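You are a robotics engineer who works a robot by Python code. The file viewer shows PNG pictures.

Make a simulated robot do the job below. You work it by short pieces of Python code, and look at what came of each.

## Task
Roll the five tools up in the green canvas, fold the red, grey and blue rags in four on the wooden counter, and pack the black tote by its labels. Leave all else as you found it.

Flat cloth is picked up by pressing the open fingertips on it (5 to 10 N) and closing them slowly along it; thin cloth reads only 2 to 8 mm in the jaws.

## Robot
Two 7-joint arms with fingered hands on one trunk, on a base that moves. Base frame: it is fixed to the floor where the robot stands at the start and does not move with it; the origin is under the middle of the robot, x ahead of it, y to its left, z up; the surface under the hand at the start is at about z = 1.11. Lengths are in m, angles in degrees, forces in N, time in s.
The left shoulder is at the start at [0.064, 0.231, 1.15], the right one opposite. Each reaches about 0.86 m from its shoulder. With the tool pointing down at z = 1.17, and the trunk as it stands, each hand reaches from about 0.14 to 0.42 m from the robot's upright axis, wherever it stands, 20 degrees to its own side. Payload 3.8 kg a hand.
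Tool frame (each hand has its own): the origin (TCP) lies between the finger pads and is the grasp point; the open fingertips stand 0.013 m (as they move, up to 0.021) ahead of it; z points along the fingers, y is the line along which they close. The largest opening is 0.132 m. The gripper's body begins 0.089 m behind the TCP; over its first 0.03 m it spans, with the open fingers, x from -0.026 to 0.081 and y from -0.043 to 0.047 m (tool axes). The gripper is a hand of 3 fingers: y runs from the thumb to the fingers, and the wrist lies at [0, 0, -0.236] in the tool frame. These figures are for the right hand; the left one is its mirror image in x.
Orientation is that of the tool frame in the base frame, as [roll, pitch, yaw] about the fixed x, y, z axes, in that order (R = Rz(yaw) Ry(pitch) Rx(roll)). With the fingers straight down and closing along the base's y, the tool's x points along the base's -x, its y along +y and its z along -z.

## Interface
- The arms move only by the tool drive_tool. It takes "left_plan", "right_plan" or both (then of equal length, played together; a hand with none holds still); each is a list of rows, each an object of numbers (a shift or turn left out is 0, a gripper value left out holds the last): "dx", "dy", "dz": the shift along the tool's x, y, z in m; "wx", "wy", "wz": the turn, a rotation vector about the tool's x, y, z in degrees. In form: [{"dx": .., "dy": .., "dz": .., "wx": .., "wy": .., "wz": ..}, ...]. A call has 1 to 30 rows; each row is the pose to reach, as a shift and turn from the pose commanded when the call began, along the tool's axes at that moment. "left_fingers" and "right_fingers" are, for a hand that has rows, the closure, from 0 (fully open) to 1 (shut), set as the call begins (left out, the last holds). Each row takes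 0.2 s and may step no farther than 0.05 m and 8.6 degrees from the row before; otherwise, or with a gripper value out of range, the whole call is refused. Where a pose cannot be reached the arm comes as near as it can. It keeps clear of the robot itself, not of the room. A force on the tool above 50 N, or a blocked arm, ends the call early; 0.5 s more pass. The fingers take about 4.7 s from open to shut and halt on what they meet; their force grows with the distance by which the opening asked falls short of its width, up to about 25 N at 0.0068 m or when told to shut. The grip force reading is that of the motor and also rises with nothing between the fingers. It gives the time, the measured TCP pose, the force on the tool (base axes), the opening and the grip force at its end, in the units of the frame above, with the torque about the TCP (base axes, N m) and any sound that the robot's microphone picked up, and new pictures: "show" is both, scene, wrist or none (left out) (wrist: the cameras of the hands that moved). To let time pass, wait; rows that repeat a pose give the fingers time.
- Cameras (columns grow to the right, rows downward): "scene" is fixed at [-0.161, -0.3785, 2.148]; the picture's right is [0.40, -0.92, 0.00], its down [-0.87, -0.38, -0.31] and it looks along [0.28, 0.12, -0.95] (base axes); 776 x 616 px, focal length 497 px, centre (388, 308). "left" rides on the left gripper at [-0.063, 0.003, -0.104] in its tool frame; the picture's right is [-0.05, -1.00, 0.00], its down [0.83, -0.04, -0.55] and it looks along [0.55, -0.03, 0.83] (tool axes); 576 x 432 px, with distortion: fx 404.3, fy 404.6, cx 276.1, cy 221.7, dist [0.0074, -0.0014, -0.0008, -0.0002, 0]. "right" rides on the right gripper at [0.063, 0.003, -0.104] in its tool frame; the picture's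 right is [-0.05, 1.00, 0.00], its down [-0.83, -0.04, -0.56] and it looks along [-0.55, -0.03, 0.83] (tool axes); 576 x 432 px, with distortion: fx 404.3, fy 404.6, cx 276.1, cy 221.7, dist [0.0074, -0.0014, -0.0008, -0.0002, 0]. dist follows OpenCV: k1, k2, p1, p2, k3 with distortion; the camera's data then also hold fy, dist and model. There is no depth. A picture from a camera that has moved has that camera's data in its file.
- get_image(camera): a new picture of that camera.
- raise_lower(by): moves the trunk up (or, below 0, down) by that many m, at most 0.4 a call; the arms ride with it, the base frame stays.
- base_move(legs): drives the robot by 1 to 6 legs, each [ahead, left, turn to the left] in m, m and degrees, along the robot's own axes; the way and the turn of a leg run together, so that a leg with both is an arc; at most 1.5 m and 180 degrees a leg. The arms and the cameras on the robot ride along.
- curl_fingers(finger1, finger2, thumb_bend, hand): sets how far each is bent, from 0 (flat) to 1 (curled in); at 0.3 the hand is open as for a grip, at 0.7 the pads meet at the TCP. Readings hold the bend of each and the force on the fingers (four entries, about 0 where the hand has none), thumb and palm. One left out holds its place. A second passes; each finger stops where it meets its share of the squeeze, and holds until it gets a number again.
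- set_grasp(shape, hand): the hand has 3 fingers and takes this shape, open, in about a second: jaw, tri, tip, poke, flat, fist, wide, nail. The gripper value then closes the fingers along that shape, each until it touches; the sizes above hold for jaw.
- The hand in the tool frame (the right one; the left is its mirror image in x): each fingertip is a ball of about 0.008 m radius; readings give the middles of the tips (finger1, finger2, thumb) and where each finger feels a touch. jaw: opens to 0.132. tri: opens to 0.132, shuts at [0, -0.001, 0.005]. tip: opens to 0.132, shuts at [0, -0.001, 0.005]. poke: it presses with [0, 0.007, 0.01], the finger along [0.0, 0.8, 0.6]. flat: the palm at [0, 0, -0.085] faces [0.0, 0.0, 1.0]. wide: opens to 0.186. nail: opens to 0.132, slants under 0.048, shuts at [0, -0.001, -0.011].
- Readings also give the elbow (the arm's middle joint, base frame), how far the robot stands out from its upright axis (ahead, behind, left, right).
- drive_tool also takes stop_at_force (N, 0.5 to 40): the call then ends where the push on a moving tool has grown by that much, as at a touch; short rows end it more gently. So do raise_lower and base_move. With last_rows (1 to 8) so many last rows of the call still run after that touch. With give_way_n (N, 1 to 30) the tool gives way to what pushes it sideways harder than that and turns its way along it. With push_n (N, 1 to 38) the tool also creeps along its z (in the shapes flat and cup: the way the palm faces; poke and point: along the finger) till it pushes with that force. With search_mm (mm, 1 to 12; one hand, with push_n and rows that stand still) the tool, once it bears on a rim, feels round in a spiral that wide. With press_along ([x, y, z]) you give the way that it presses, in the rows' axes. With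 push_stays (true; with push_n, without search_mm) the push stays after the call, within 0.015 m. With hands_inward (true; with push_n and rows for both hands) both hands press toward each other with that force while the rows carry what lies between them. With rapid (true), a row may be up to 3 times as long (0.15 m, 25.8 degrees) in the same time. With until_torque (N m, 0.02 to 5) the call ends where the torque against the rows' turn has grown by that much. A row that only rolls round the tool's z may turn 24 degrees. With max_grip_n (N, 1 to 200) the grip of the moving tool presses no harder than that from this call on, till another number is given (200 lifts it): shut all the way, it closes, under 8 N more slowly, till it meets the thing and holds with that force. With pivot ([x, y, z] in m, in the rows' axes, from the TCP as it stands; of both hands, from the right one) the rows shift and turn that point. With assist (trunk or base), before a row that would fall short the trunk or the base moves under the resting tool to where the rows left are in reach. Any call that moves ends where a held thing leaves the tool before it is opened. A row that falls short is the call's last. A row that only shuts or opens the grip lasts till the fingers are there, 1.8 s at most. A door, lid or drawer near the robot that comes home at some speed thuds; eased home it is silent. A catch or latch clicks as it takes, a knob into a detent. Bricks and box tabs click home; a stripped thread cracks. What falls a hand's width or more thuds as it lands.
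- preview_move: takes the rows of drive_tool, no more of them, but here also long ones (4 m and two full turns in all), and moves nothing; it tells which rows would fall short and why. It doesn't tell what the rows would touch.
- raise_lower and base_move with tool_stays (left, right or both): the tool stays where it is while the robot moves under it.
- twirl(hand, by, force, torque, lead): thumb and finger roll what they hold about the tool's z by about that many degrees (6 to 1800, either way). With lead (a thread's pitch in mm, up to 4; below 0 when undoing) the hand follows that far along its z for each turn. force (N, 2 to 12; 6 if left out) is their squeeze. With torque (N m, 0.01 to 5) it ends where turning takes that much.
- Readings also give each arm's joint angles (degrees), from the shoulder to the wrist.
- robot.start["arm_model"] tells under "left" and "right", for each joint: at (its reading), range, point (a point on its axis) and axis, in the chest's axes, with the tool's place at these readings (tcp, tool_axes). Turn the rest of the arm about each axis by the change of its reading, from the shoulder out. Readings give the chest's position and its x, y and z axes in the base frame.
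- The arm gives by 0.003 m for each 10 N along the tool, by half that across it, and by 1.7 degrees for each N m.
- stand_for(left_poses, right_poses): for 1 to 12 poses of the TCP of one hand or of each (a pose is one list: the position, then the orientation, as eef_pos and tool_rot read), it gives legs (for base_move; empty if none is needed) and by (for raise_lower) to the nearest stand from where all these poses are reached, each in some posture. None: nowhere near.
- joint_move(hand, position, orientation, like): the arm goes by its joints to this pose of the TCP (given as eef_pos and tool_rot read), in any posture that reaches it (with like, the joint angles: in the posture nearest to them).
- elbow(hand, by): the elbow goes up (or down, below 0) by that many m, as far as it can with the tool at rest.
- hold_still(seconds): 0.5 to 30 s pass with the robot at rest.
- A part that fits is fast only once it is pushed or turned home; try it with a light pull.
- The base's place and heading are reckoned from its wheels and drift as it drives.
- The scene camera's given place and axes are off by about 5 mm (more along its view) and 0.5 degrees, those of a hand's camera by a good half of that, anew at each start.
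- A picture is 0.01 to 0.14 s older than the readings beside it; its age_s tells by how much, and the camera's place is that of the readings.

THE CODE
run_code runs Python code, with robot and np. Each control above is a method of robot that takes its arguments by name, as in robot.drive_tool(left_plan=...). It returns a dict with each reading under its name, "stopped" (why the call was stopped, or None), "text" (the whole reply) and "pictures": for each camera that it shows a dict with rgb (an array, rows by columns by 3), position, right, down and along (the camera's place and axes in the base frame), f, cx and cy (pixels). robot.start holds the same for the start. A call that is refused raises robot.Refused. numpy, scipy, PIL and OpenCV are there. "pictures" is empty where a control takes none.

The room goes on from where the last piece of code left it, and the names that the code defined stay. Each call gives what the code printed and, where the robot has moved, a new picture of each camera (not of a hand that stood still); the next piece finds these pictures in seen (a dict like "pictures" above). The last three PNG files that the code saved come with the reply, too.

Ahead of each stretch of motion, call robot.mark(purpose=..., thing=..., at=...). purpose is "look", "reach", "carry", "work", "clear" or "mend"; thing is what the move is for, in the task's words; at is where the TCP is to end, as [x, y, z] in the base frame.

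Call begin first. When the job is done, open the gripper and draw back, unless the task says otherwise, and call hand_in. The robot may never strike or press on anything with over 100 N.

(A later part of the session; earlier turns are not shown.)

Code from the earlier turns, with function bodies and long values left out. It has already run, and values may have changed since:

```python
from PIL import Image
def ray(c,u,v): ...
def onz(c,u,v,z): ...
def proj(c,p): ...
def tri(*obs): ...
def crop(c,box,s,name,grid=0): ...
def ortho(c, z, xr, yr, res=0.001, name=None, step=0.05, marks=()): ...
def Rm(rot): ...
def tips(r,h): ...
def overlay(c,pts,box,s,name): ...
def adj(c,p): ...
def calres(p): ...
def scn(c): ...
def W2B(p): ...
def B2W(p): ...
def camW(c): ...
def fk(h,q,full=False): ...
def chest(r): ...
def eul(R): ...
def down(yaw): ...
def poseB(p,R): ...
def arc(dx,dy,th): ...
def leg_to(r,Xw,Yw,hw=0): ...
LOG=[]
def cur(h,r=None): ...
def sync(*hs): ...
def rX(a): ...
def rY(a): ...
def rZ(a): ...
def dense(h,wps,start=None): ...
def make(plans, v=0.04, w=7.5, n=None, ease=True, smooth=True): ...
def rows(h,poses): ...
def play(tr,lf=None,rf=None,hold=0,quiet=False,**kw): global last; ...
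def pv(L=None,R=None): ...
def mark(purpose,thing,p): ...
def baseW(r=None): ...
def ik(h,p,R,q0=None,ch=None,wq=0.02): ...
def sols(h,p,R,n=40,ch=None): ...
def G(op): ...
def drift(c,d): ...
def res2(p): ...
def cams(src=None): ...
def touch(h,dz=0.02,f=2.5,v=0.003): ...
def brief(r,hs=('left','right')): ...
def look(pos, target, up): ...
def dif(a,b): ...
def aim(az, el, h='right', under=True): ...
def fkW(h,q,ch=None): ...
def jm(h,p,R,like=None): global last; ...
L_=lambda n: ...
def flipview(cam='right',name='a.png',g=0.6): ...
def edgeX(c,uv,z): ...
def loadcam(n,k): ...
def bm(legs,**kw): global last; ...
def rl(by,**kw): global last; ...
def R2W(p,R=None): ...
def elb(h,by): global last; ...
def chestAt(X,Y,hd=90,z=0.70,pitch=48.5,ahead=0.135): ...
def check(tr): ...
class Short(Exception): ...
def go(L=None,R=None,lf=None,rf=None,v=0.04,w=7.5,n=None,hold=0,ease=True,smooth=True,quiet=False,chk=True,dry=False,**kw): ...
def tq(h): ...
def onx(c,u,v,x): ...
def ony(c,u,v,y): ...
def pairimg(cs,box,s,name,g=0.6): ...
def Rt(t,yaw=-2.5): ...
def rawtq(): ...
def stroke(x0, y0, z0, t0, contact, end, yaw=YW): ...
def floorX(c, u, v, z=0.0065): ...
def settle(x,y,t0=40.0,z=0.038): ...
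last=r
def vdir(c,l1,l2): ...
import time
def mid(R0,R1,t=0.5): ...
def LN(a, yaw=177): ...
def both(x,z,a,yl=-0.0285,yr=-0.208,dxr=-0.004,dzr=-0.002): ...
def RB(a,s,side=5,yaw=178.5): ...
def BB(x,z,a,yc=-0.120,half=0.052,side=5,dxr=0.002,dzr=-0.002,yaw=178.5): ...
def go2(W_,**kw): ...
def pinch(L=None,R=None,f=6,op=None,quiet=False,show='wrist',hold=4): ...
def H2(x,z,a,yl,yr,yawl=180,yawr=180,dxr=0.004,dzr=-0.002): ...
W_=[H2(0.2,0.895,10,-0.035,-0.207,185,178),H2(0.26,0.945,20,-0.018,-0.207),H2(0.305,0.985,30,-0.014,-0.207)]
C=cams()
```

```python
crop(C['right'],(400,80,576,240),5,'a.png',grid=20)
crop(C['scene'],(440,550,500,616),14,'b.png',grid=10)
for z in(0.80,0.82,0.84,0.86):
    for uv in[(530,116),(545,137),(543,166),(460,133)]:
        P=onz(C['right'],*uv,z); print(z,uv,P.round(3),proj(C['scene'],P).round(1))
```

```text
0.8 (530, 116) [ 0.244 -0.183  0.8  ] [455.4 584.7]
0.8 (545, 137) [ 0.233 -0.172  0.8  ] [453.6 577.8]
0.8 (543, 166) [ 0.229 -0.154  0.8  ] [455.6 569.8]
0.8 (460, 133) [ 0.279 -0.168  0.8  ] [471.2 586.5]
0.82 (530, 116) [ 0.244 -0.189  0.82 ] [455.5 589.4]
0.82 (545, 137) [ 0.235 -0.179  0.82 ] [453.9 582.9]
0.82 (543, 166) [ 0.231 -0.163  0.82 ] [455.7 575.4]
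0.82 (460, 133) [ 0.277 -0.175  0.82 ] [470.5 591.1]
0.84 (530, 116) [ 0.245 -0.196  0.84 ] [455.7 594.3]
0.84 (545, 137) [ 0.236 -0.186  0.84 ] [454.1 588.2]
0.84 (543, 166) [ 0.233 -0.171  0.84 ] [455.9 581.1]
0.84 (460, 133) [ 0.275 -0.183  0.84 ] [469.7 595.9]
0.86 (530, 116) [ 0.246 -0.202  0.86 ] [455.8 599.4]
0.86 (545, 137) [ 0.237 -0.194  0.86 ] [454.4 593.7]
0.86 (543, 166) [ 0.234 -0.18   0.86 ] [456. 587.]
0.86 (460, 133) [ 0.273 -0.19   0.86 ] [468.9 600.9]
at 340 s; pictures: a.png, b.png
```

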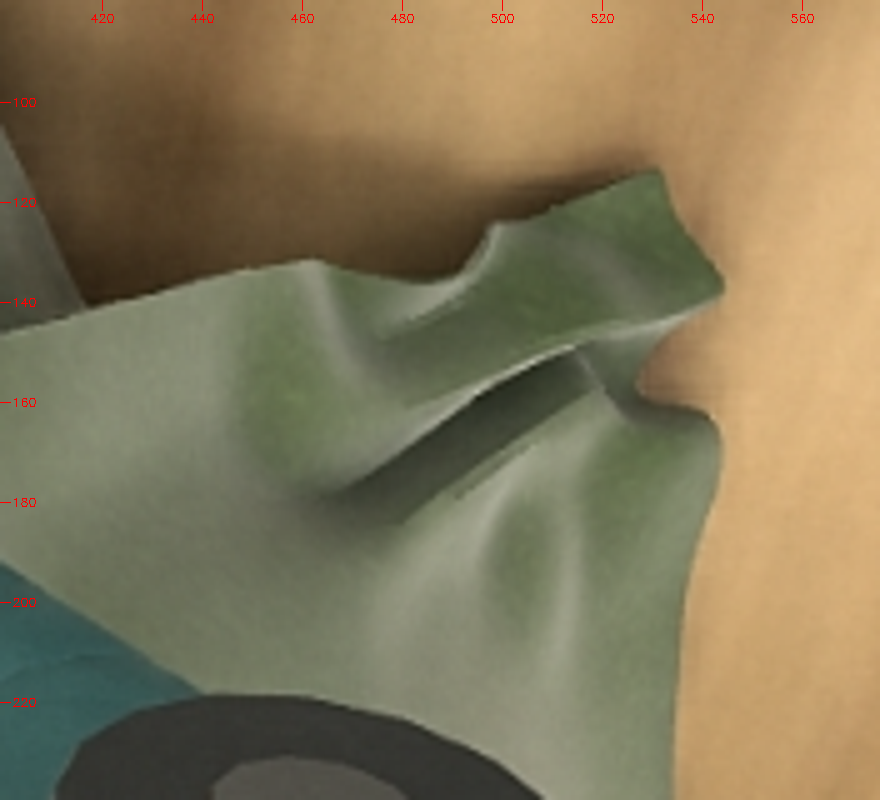

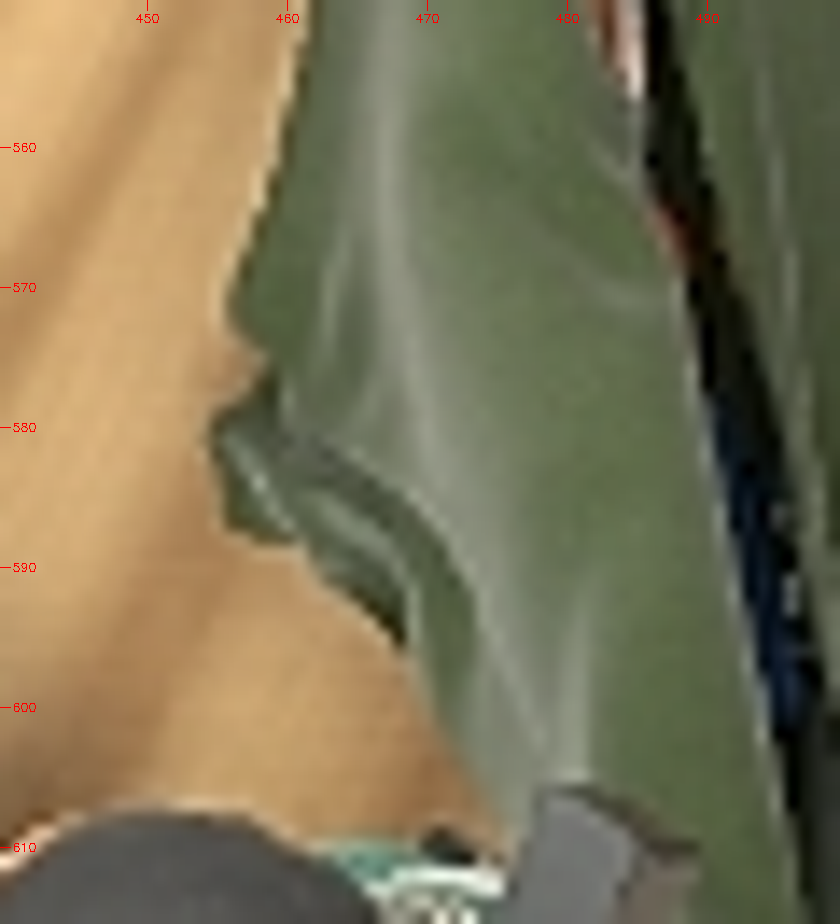

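```python
mark('mend','loose corner of the green canvas',[0.245,-0.168,0.815])
RL=rX(-12)@down(195)
Lw=[(np.array([0.25,-0.08,0.93]),rX(-8)@LN(12,188)),(np.array([0.243,-0.158,0.868]),RL)]
Rw=[(np.array([0.312,-0.21,0.981]),RB(27,-1,15)),(np.array([0.314,-0.212,0.978]),RB(25,-1,28))]
r=go(L=Lw,R=Rw,lf=G(0.048),v=0.022,show='wrist')
C=cams(r['pictures']); p,R=cur('left'); T=[(p+R@np.array(t)).round(4) for t in r['left_fingertips']]; print(T)
_=ortho(C['left'],0.808,(0.15,0.35),(-0.27,-0.05),0.0004,'a.png',step=0.02,marks=T)
```

```text
t=342.7 
  L p=[ 0.2427 -0.1585  0.8684] z=[ 0.   -0.21 -0.98] y=[-0.97 -0.25  0.05] F=[0.3 0.2 0.4] open=0.0480 grip=0.1 ff=[0.0, 0.1, 0.0, 0.0, 0.1] q=[105, 40, -80, 93, -87, 72, 91]
  R p=[ 0.3128 -0.2129  0.9773] z=[ 0.39  0.46 -0.8 ] y=[-0.9   0.03 -0.43] F=[ 0.4 -0.1 -2.4] open=0.0000 grip=25.1 ff=[0.0, 0.1, 0.1, 0.0, 0.0] q=[87, 62, -50, 109, 80, -66, -120]
[array([ 0.2083, -0.1572,  0.8627]), array([ 0.2147, -0.1794,  0.8679]), array([ 0.2743, -0.1509,  0.8621])]
at 343 s; pictures: scene, right, left, a.png
```

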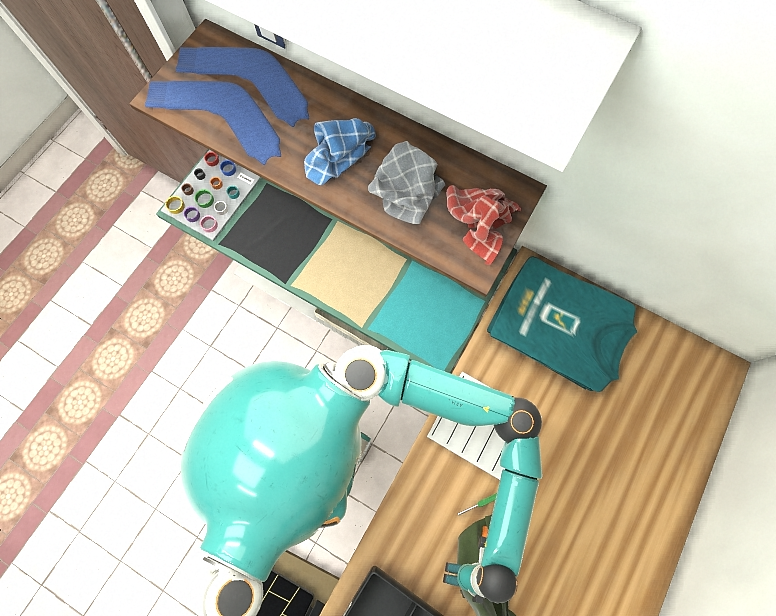

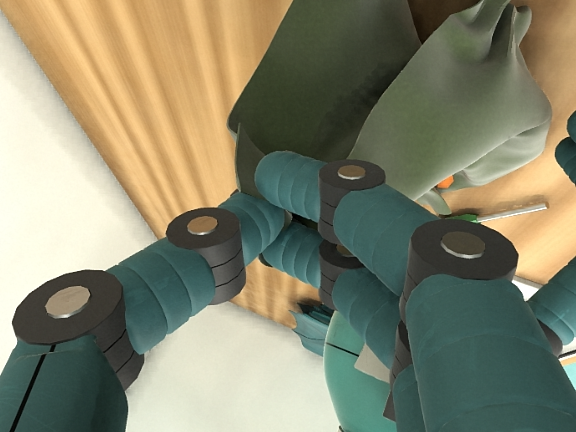

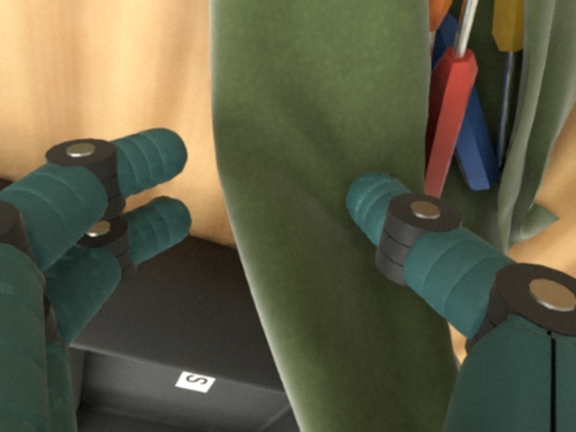

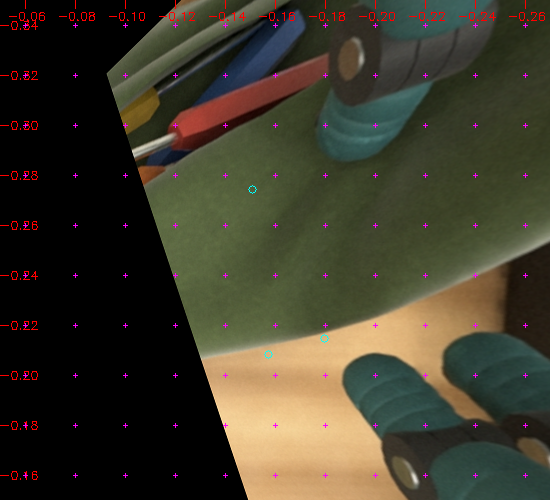

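```python
mark('mend','green canvas: lift it off the tools',[0.41,-0.15,1.08])
r=go(L=[(np.array([0.225,-0.10,0.92]),rX(-10)@LN(5,190)),(np.array([0.25,0.06,0.96]),LN(22,185))],R=[(np.array([0.33,-0.21,0.978]),RB(27,-1,24)),(np.array([0.37,-0.2,0.985]),RB(35,-1,15))],v=0.025,quiet=True)
r=go(R=[(np.array([0.43,-0.17,1.0]),RB(42,-1,8)),(np.array([0.44,-0.155,1.03]),RB(48,-1,4)),(np.array([0.42,-0.15,1.07]),RB(54,-1,0))],v=0.01)
def look(*names):
    o={}
    for k in names or('scene','left','right'): o[k]=robot.get_image(camera=k)['pictures'][k]
    return cams(o)
C=look()
```

```text
t=349.8 
  R p=[ 0.418  -0.1498  1.0688] z=[ 0.81 -0.02 -0.58] y=[-0.58  0.01 -0.81] F=[-0.4 -0.9 -2.5] open=0.0000 grip=25.6 ff=[0.0, 0.0, 0.1, 0.1, 0.0] q=[110, 39, -66, 94, 42, -86, -103]
at 351 s; pictures: scene, right, left
```

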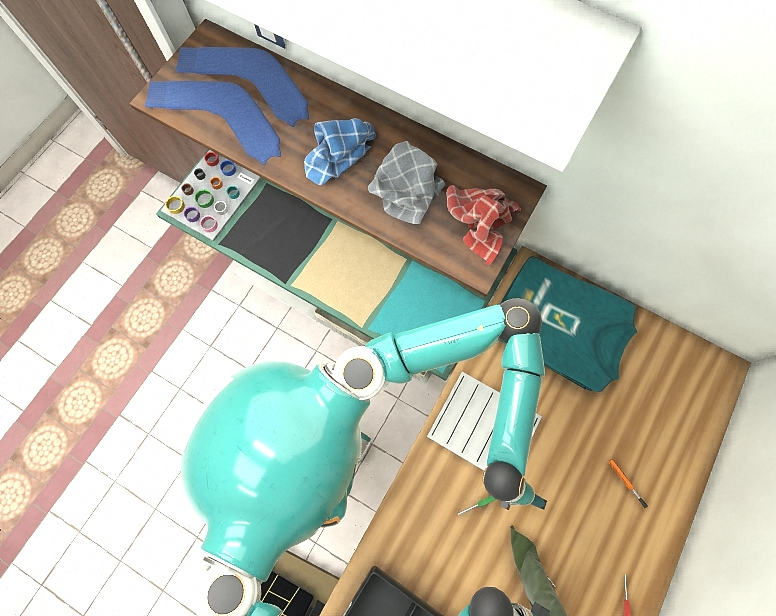

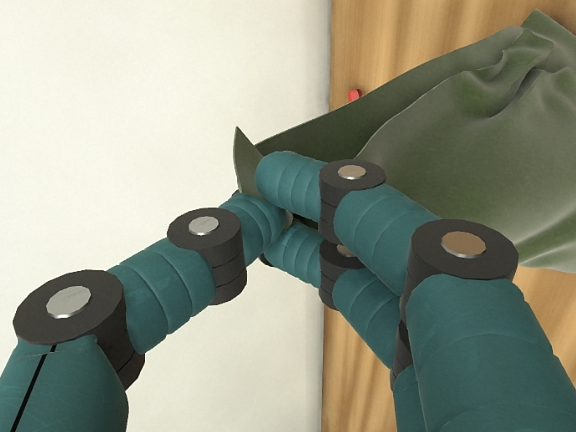

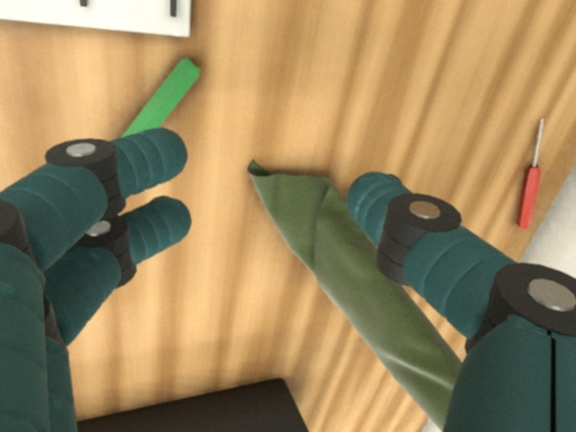

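```python
for uv in[(612,460),(647,507),(625.5,573),(626,602),(512,526)]: print(uv,onz(C['scene'],*uv,0.806).round(3))
for uv in[(542,119),(524,227)]: print('L',onz(C['left'],*uv,0.806).round(3))
print('R',onz(C['right'],352,94,0.806).round(3), 'back edge',onz(C['right'],329,100,0.8).round(3),onz(C['right'],322,400,0.8).round(3))
crop(C['scene'],(440,420,720,616),3.5,'a.png',grid=20)
crop(C['right'],(280,0,576,280),3,'b.png',grid=20)
print(last['text'][-900:])
```

```text
(612, 460) [0.462 0.274 0.806]
(647, 507) [0.581 0.212 0.806]
(625.5, 573) [0.59  0.045 0.806]
(626, 602) [ 0.614 -0.013  0.806]
(512, 526) [0.305 0.003 0.806]
L [0.593 0.032 0.806]
L [ 0.655 -0.098  0.806]
R [ 0.651 -0.085  0.806] back edge [ 0.695 -0.069  0.8  ] [0.71  0.541 0.8  ]
 125.1, -100.6, 79.6, 82.7]
left_elbow: [0.1722, -0.5219, 1.2089]
right_eef_pos: [-0.348, -0.8274, 1.0688]
right_tool_rot: [-125.5, -0.2, 171.9]
right_wrist_force: [-0.8, 0.5, -2.5]
right_wrist_torque: [-0.29, -0.02, 0.1]
right_opening: 0.0
right_finger_force: 25.6
right_shape: jaw
right_bend: [0.71, 0.71, 0.7]
right_finger forces: [0.0, 0.0, 0.1, 0.1, 0.0, 0.0]
right_fingertips: [[0.0116, 0.0045, 0.0049], [-0.0127, 0.0043, 0.0052], [0.0, -0.0049, 0.0042]]
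right_joint angles: [109.9, 39.4, -66.4, 94.0, 41.8, -85.9, -102.9]
right_elbow: [-0.5891, -0.513, 1.1631]
right joints allow a turn about the tool's z of: [350.0, -80.0]
trunk travel left (down, up): [-0.421, 0.06]
robot x, y, heading: [-0.2443, -0.1664, -98.1]
stands out: [0.68, 0.28, 0.53, 0.36]
chest position: [-0.2475, -0.195, 1.1237]
chest axes: [[-0.1326, -0.9257, -0.3542], [0.9899, -0.1417, -0.0001], [-0.0501, -0.3507, 0.9352]]
at 351 s; pictures: a.png, b.png
```

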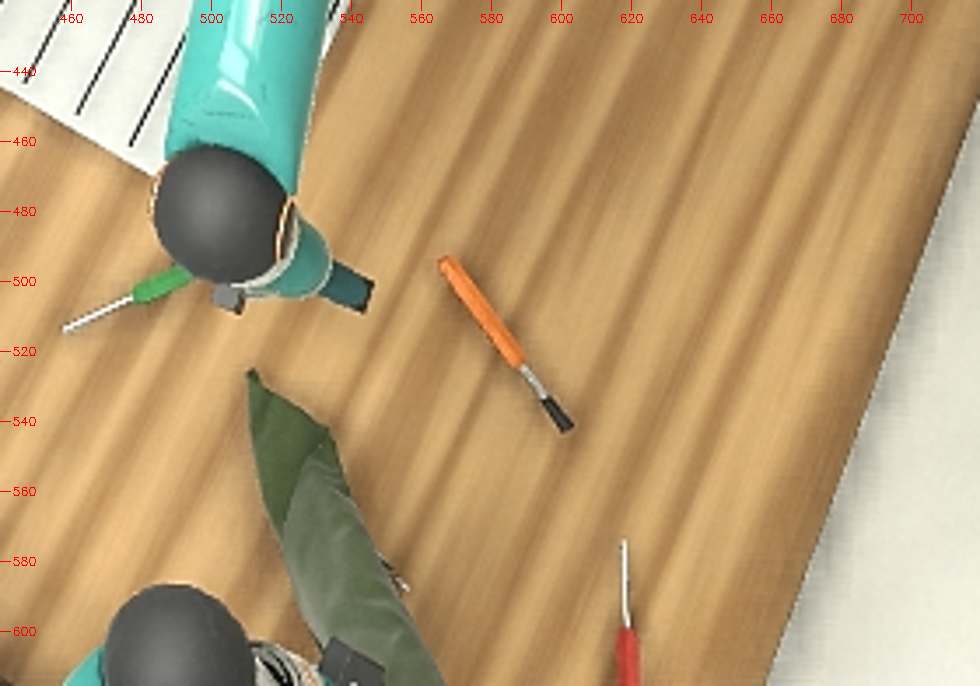

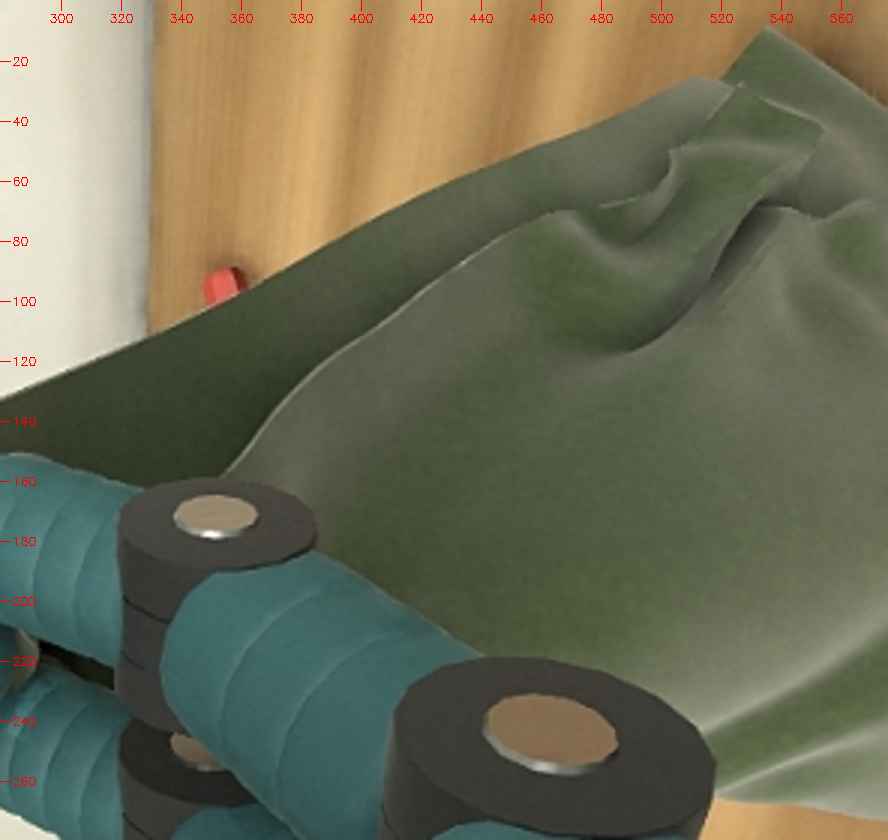

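```python
ims=[]
for i in range(3):
    r_=robot.get_image(camera='scene'); c=cams(r_['pictures'])['scene']; ims.append(c['rgb'][280:616,440:776]); print(r_['text'][:100])
    time.sleep(1.0)
Image.fromarray(np.hstack(ims)).resize((1512,504),Image.BICUBIC).save('a.png')
```

```text
taken
taken
taken
at 352 s; pictures: a.png
```

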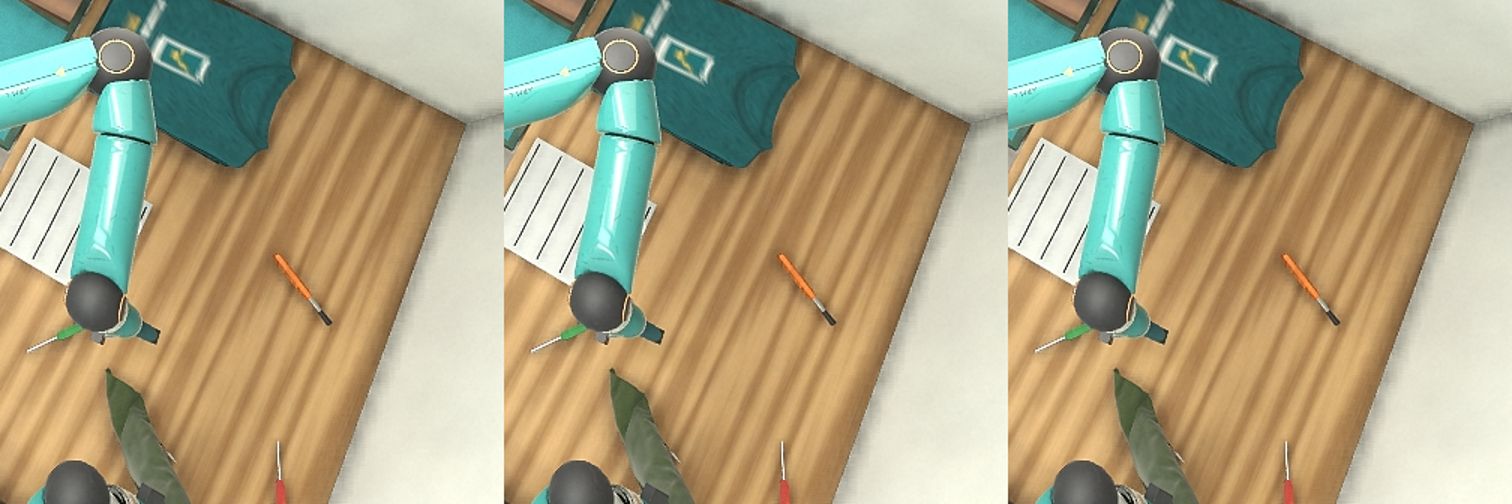

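```python
mark('look','yellow and blue tools behind the canvas',[0.44,0.05,0.95])
r=go(L=[(np.array([0.44,0.05,0.95]),LN(28,170))],v=0.04,show='wrist')
```

```text
t=354.0 
  L p=[0.4404 0.0496 0.9505] z=[ 0.47 -0.08 -0.88] y=[-0.87  0.15 -0.47] F=[ 0.1 -0.3  0.3] open=0.0480 grip=0.1 ff=[0.0, 0.1, 0.0, 0.1, 0.0] q=[106, 60, -80, 83, -101, 64, 43]
at 354 s; pictures: scene, left
```

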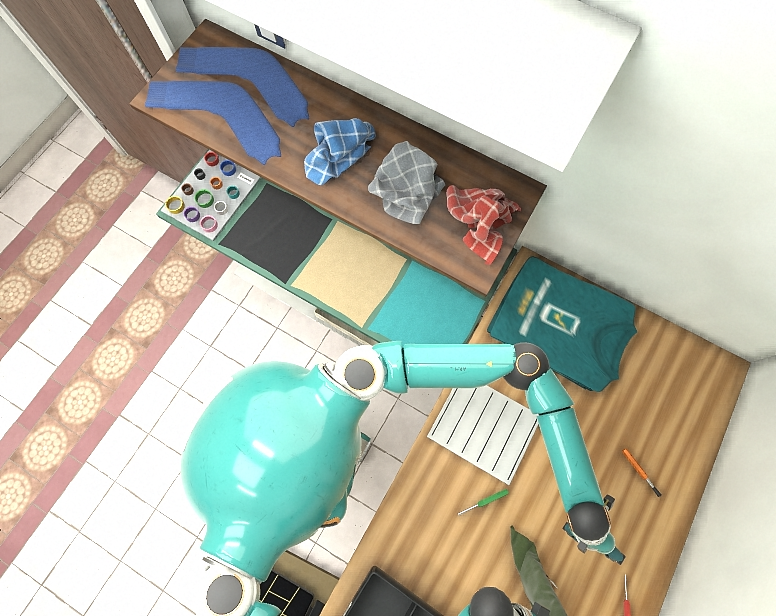

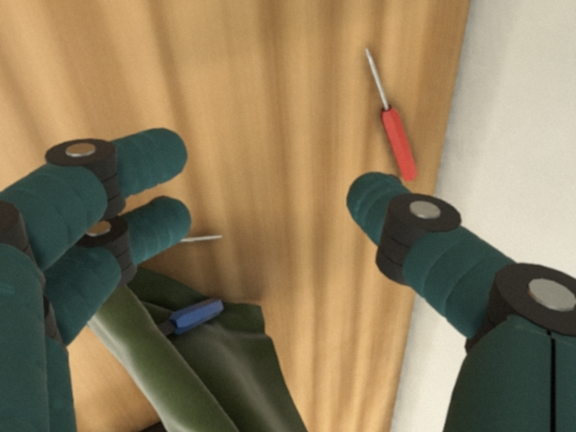

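```python
C=cams(); c=C['left']
crop(c,(60,200,330,432),4,'a.png',grid=20)
for uv in[(220,237),(184,240),(222,304),(172,322),(262,306),(367,49),(410,178)]:
    P=onz(c,*uv,0.807); print(uv,P.round(3),round(np.linalg.norm(P-c['position']),3))
_=ortho(c,0.806,(0.28,0.72),(-0.28,0.12),0.0006,'b.png',step=0.04)
```

```text
(220, 237) [ 0.456 -0.073  0.807] 0.309
(184, 240) [ 0.43  -0.063  0.807] 0.299
(222, 304) [ 0.444 -0.143  0.807] 0.355
(172, 322) [ 0.401 -0.137  0.807] 0.348
(262, 306) [ 0.479 -0.169  0.807] 0.38
(367, 49) [0.589 0.033 0.807] 0.313
(410, 178) [ 0.646 -0.095  0.807] 0.402
at 354 s; pictures: a.png, b.png
```

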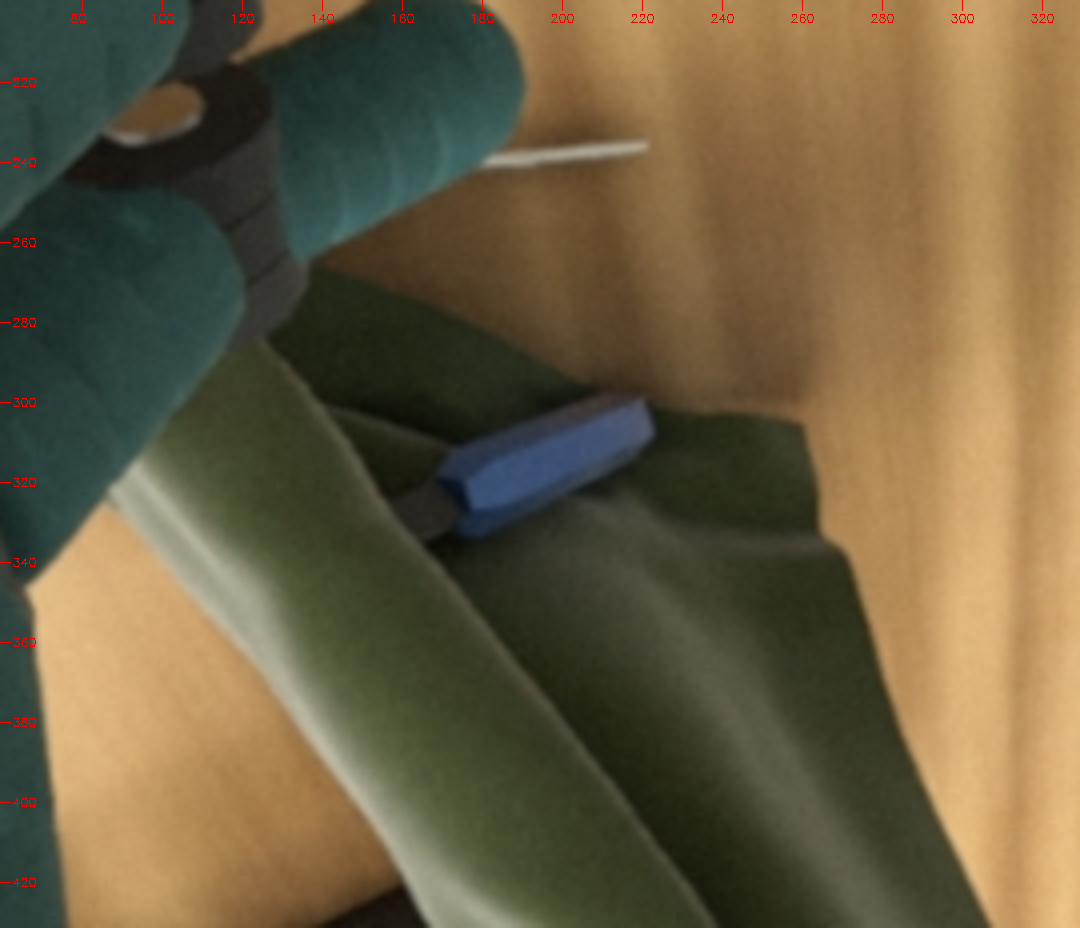

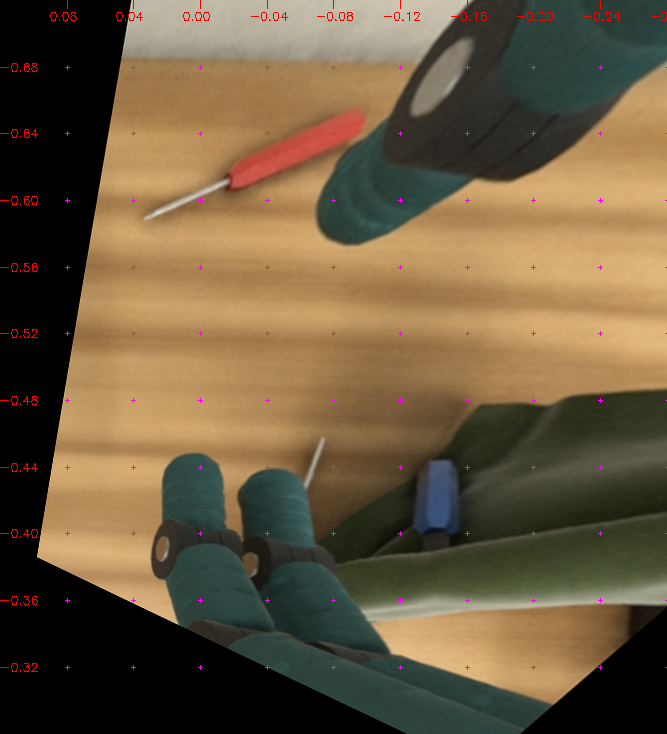

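```python
mark('mend','green canvas: lay it down to free the blue tool',[0.11,-0.17,0.85])
Rw=[(np.array([0.36,-0.155,1.01]),RB(42,-1,0)),(np.array([0.27,-0.16,0.945]),RB(28,-1,0)),(np.array([0.18,-0.165,0.885]),RB(14,-1,0)),(np.array([0.12,-0.17,0.85]),RB(5,-1,0))]
Lw=[(np.array([0.43,0.05,0.95]),LN(25,172)),(np.array([0.40,0.045,0.95]),LN(18,175)),(np.array([0.37,0.04,0.95]),LN(10,178)),(np.array([0.345,0.03,0.95]),LN(5,180))]
r=go(L=Lw,R=Rw,v=0.016,show='wrist')
```

```text
t=359.3 
  L p=[0.3451 0.0301 0.9506] z=[ 0.09 -0.   -1.  ] y=[-1.    0.   -0.09] F=[ 0.4 -0.1  0.2] open=0.0480 grip=0.1 ff=[0.0, 0.0, 0.1, 0.0, 0.0] q=[111, 57, -80, 83, -84, 85, 52]
  R p=[ 0.1191 -0.1712  0.848 ] z=[ 0.09 -0.01 -1.  ] y=[-1.    0.02 -0.09] F=[-0.4  0.5 -1.7] open=0.0000 grip=24.5 ff=[0.0, 0.0, 0.0, 0.1, 0.0] q=[87, 40, -65, 124, 73, -99, -81]
at 359 s; pictures: scene, right, left
```

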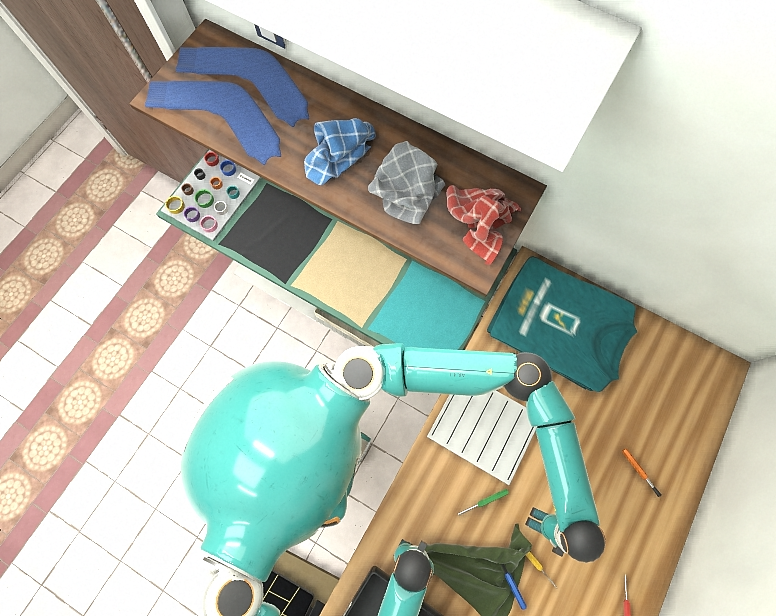

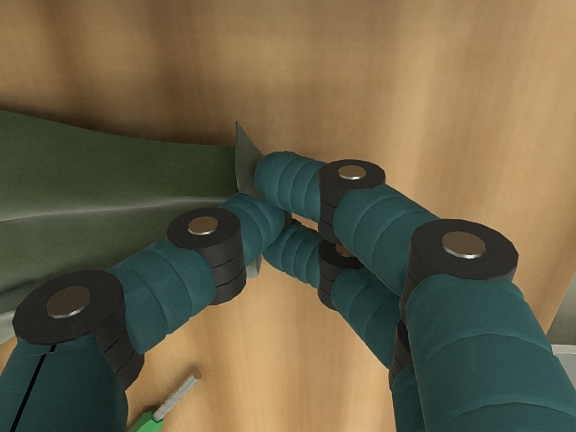

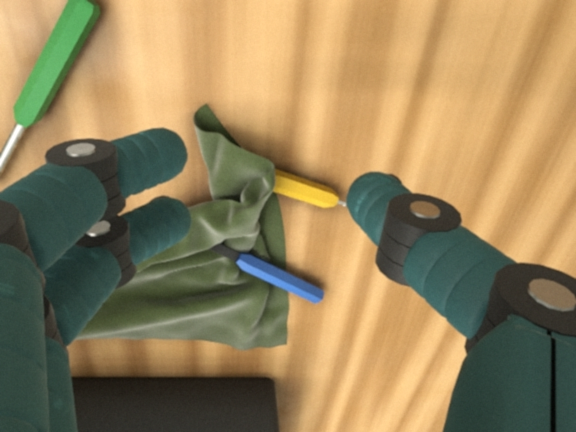

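```python
C=cams(); c=C['left']
crop(c,(120,80,380,360),3.5,'a.png',grid=20)
crop(C['scene'],(410,500,590,616),6,'b.png',grid=20)
_=ortho(c,0.808,(0.2,0.5),(-0.26,0.06),0.0005,'c.png',step=0.02)
```

```text
at 359 s; pictures: a.png, b.png, c.png
```

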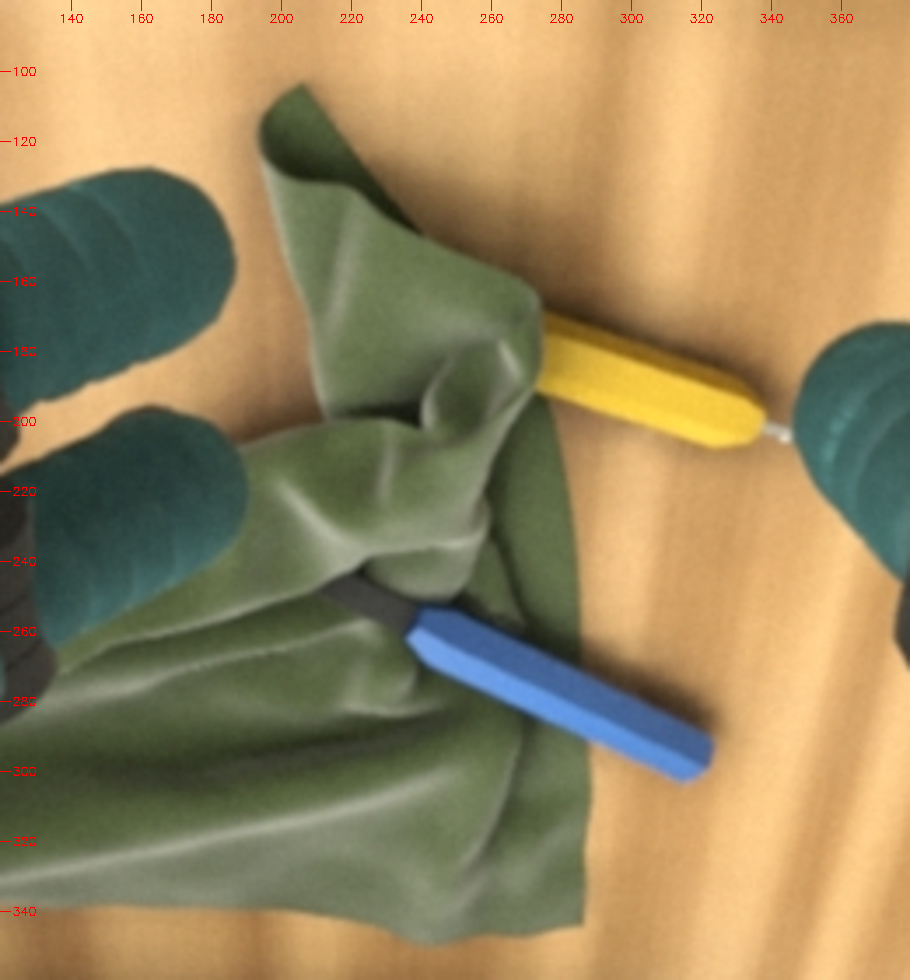

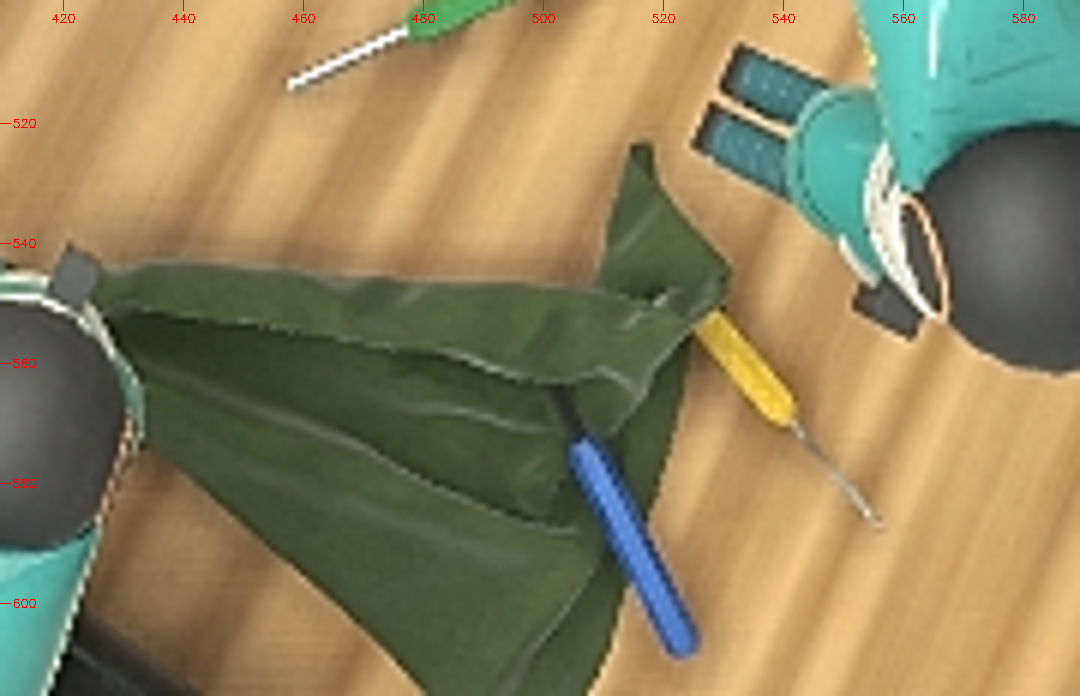

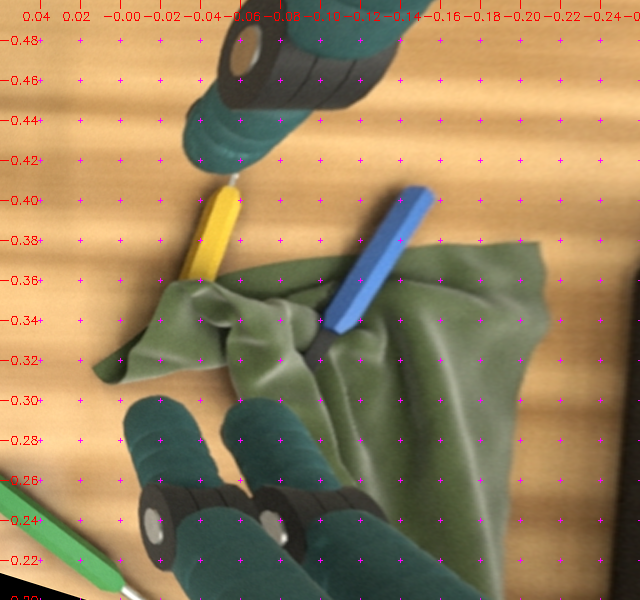

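```python
print(tri((C['left'],238,257),(C['scene'],506.5,573.5)),tri((C['left'],319,296),(C['scene'],523,607)))
mark('mend','green canvas: draw it off the yellow tool',[0.055,-0.185,0.835])
r=go(R=[(np.array([0.055,-0.185,0.835]),RB(-14,-1,0))],L=[(np.array([0.315,-0.07,0.91]),down(212))],lf=G(0.035),v=0.011,show='wrist')
C=look('scene','left')
_=ortho(C['left'],0.810,(0.18,0.46),(-0.28,0.02),0.0005,'c.png',step=0.02)
```

```text
(array([ 0.3355, -0.0987,  0.8163]), [0.0004859006654815935, 0.0004859006654816553]) (array([ 0.402 , -0.1439,  0.8133]), [0.00023179366050164022, 0.00023179366050147973])
t=362.2 
  L p=[ 0.3152 -0.0702  0.9098] z=[ 0.  0. -1.] y=[-0.85 -0.53 -0.  ] F=[ 0.4 -0.2  0.1] open=0.0355 grip=0.1 ff=[0.0, 0.1, 0.1, 0.0, 0.0] q=[111, 43, -82, 79, -82, 85, 93]
  R p=[ 0.054  -0.1863  0.8327] z=[-0.24  0.01 -0.97] y=[-0.97  0.02  0.24] F=[ 0.1  0.5 -1.5] open=0.0000 grip=25.3 ff=[0.0, 0.0, 0.0, 0.0, 0.0] q=[82, 42, -62, 123, 88, -98, -84]
at 363 s; pictures: scene, right, left, c.png
```

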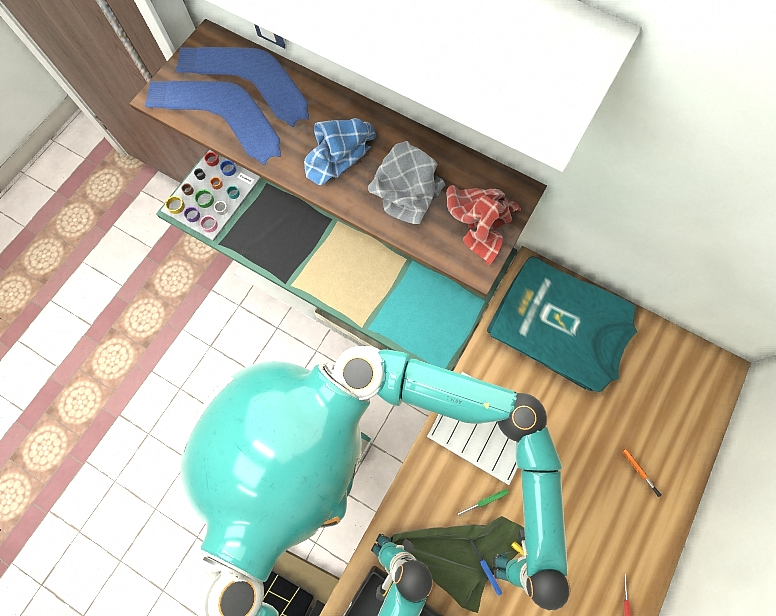

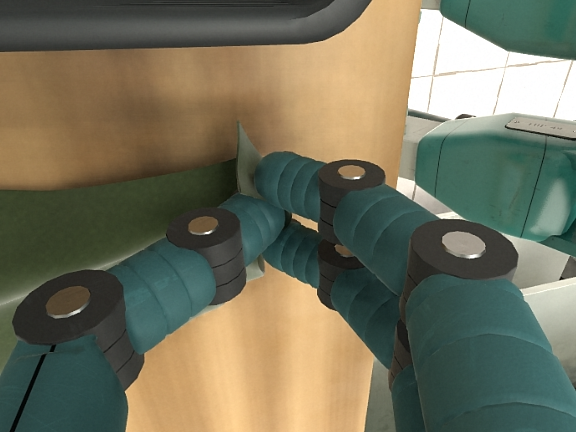

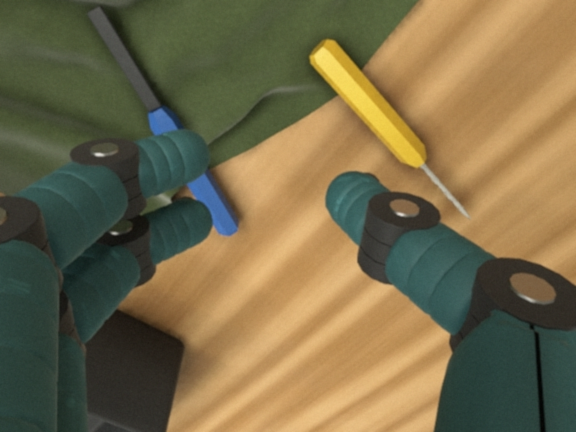

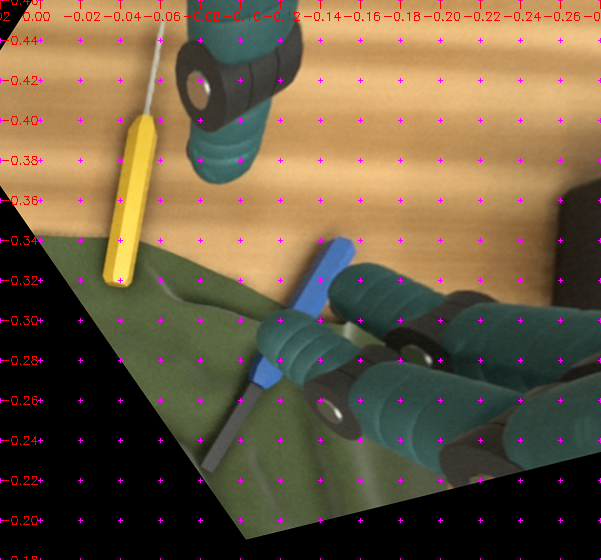

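```python
_=ortho(C['scene'],0.806,(-0.02,0.48),(-0.28,0.14),0.0005,'a.png',step=0.04)
```

```text
at 363 s; pictures: a.png
```

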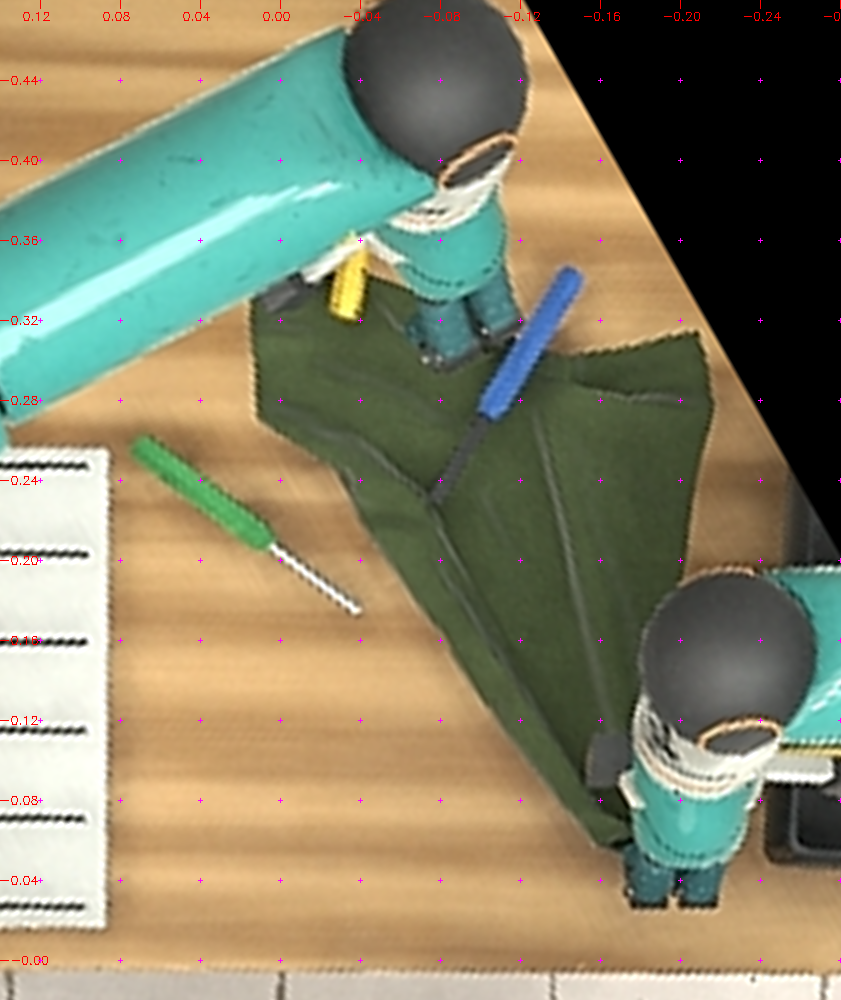

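```python
crop(C['scene'],(470,545,520,605),12,'a.png',grid=10)
print(tri((C['left'],160,112),(C['scene'],483.5,562)),tri((C['left'],229,231),(C['scene'],498.5,593)))
mark('mend','blue tool: off the canvas',[0.324,-0.141,0.816])
r=go(L=[(np.array([0.324,-0.135,0.865]),down(235)),(np.array([0.324,-0.14,0.842]),down(238))],lf=G(0.03),v=0.022,show='wrist')
C=cams(r['pictures']); p,R=cur('left'); T=[(p+R@np.array(t)).round(4) for t in r['left_fingertips']]; print(T)
_=ortho(C['left'],0.809,(0.24,0.40),(-0.22,-0.06),0.0003,'c.png',step=0.02,marks=T)
```

```text
(array([ 0.2726, -0.1022,  0.8271]), [0.0018422743493441713, 0.0018422743493442888]) (array([ 0.3356, -0.1455,  0.8209]), [0.0005814666890339872, 0.0005814666890339169])
t=364.2 
  L p=[ 0.3236 -0.1398  0.8423] z=[ 0. -0. -1.] y=[-0.53 -0.85  0.  ] F=[ 0.3 -0.1  0.3] open=0.0295 grip=0.0 ff=[0.0, 0.0, 0.0, 0.1, 0.1] q=[108, 28, -85, 65, -85, 80, 118]
[array([ 0.3017, -0.1528,  0.8367]), array([ 0.3218, -0.1652,  0.8381]), array([ 0.336 , -0.1201,  0.8395])]
at 364 s; pictures: scene, left, a.png, c.png
```

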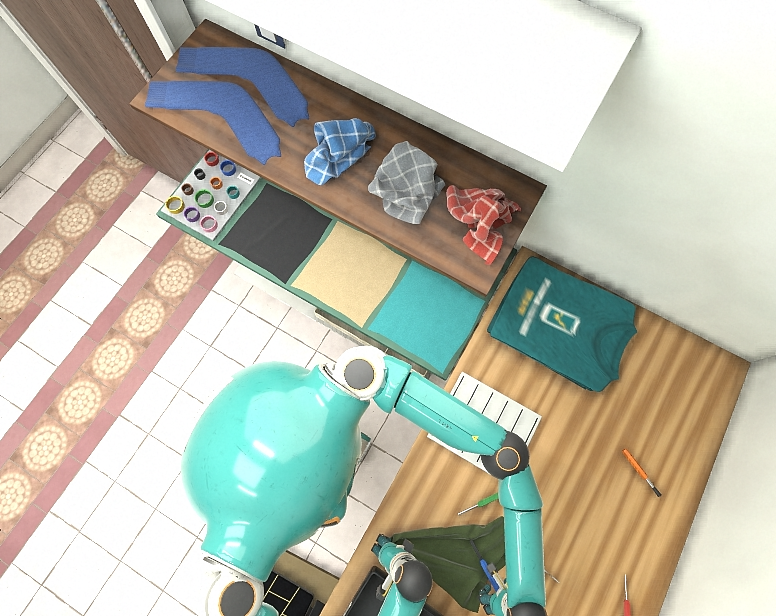

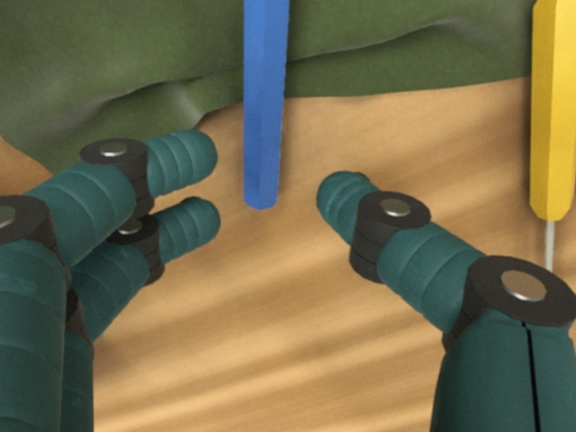

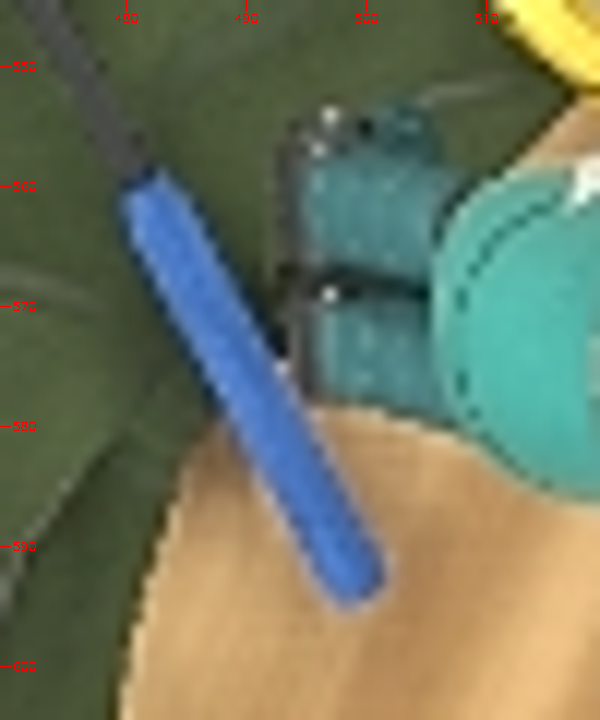

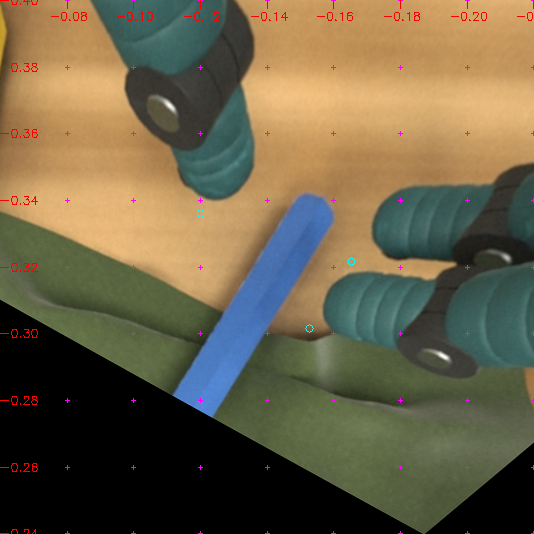

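```python
c=C['left']
for (u,v,w) in[(261,200,32),(264,120,39),(267,5,46)]:
    o,d=ray(c,u,v); dist=404*0.0128/w/(d@c['along']); print((o+d*dist).round(4))
print(tri((c,261,206),(cams()['scene'],498.5,592.5)))
```

```text
[ 0.3382 -0.1544  0.8073]
[ 0.3072 -0.1348  0.8177]
[ 0.2787 -0.1173  0.8195]
(array([ 0.3301, -0.1455,  0.8323]), [0.003028142560226661, 0.003028142560226695])
at 364 s; pictures: none, as the robot has not moved
```

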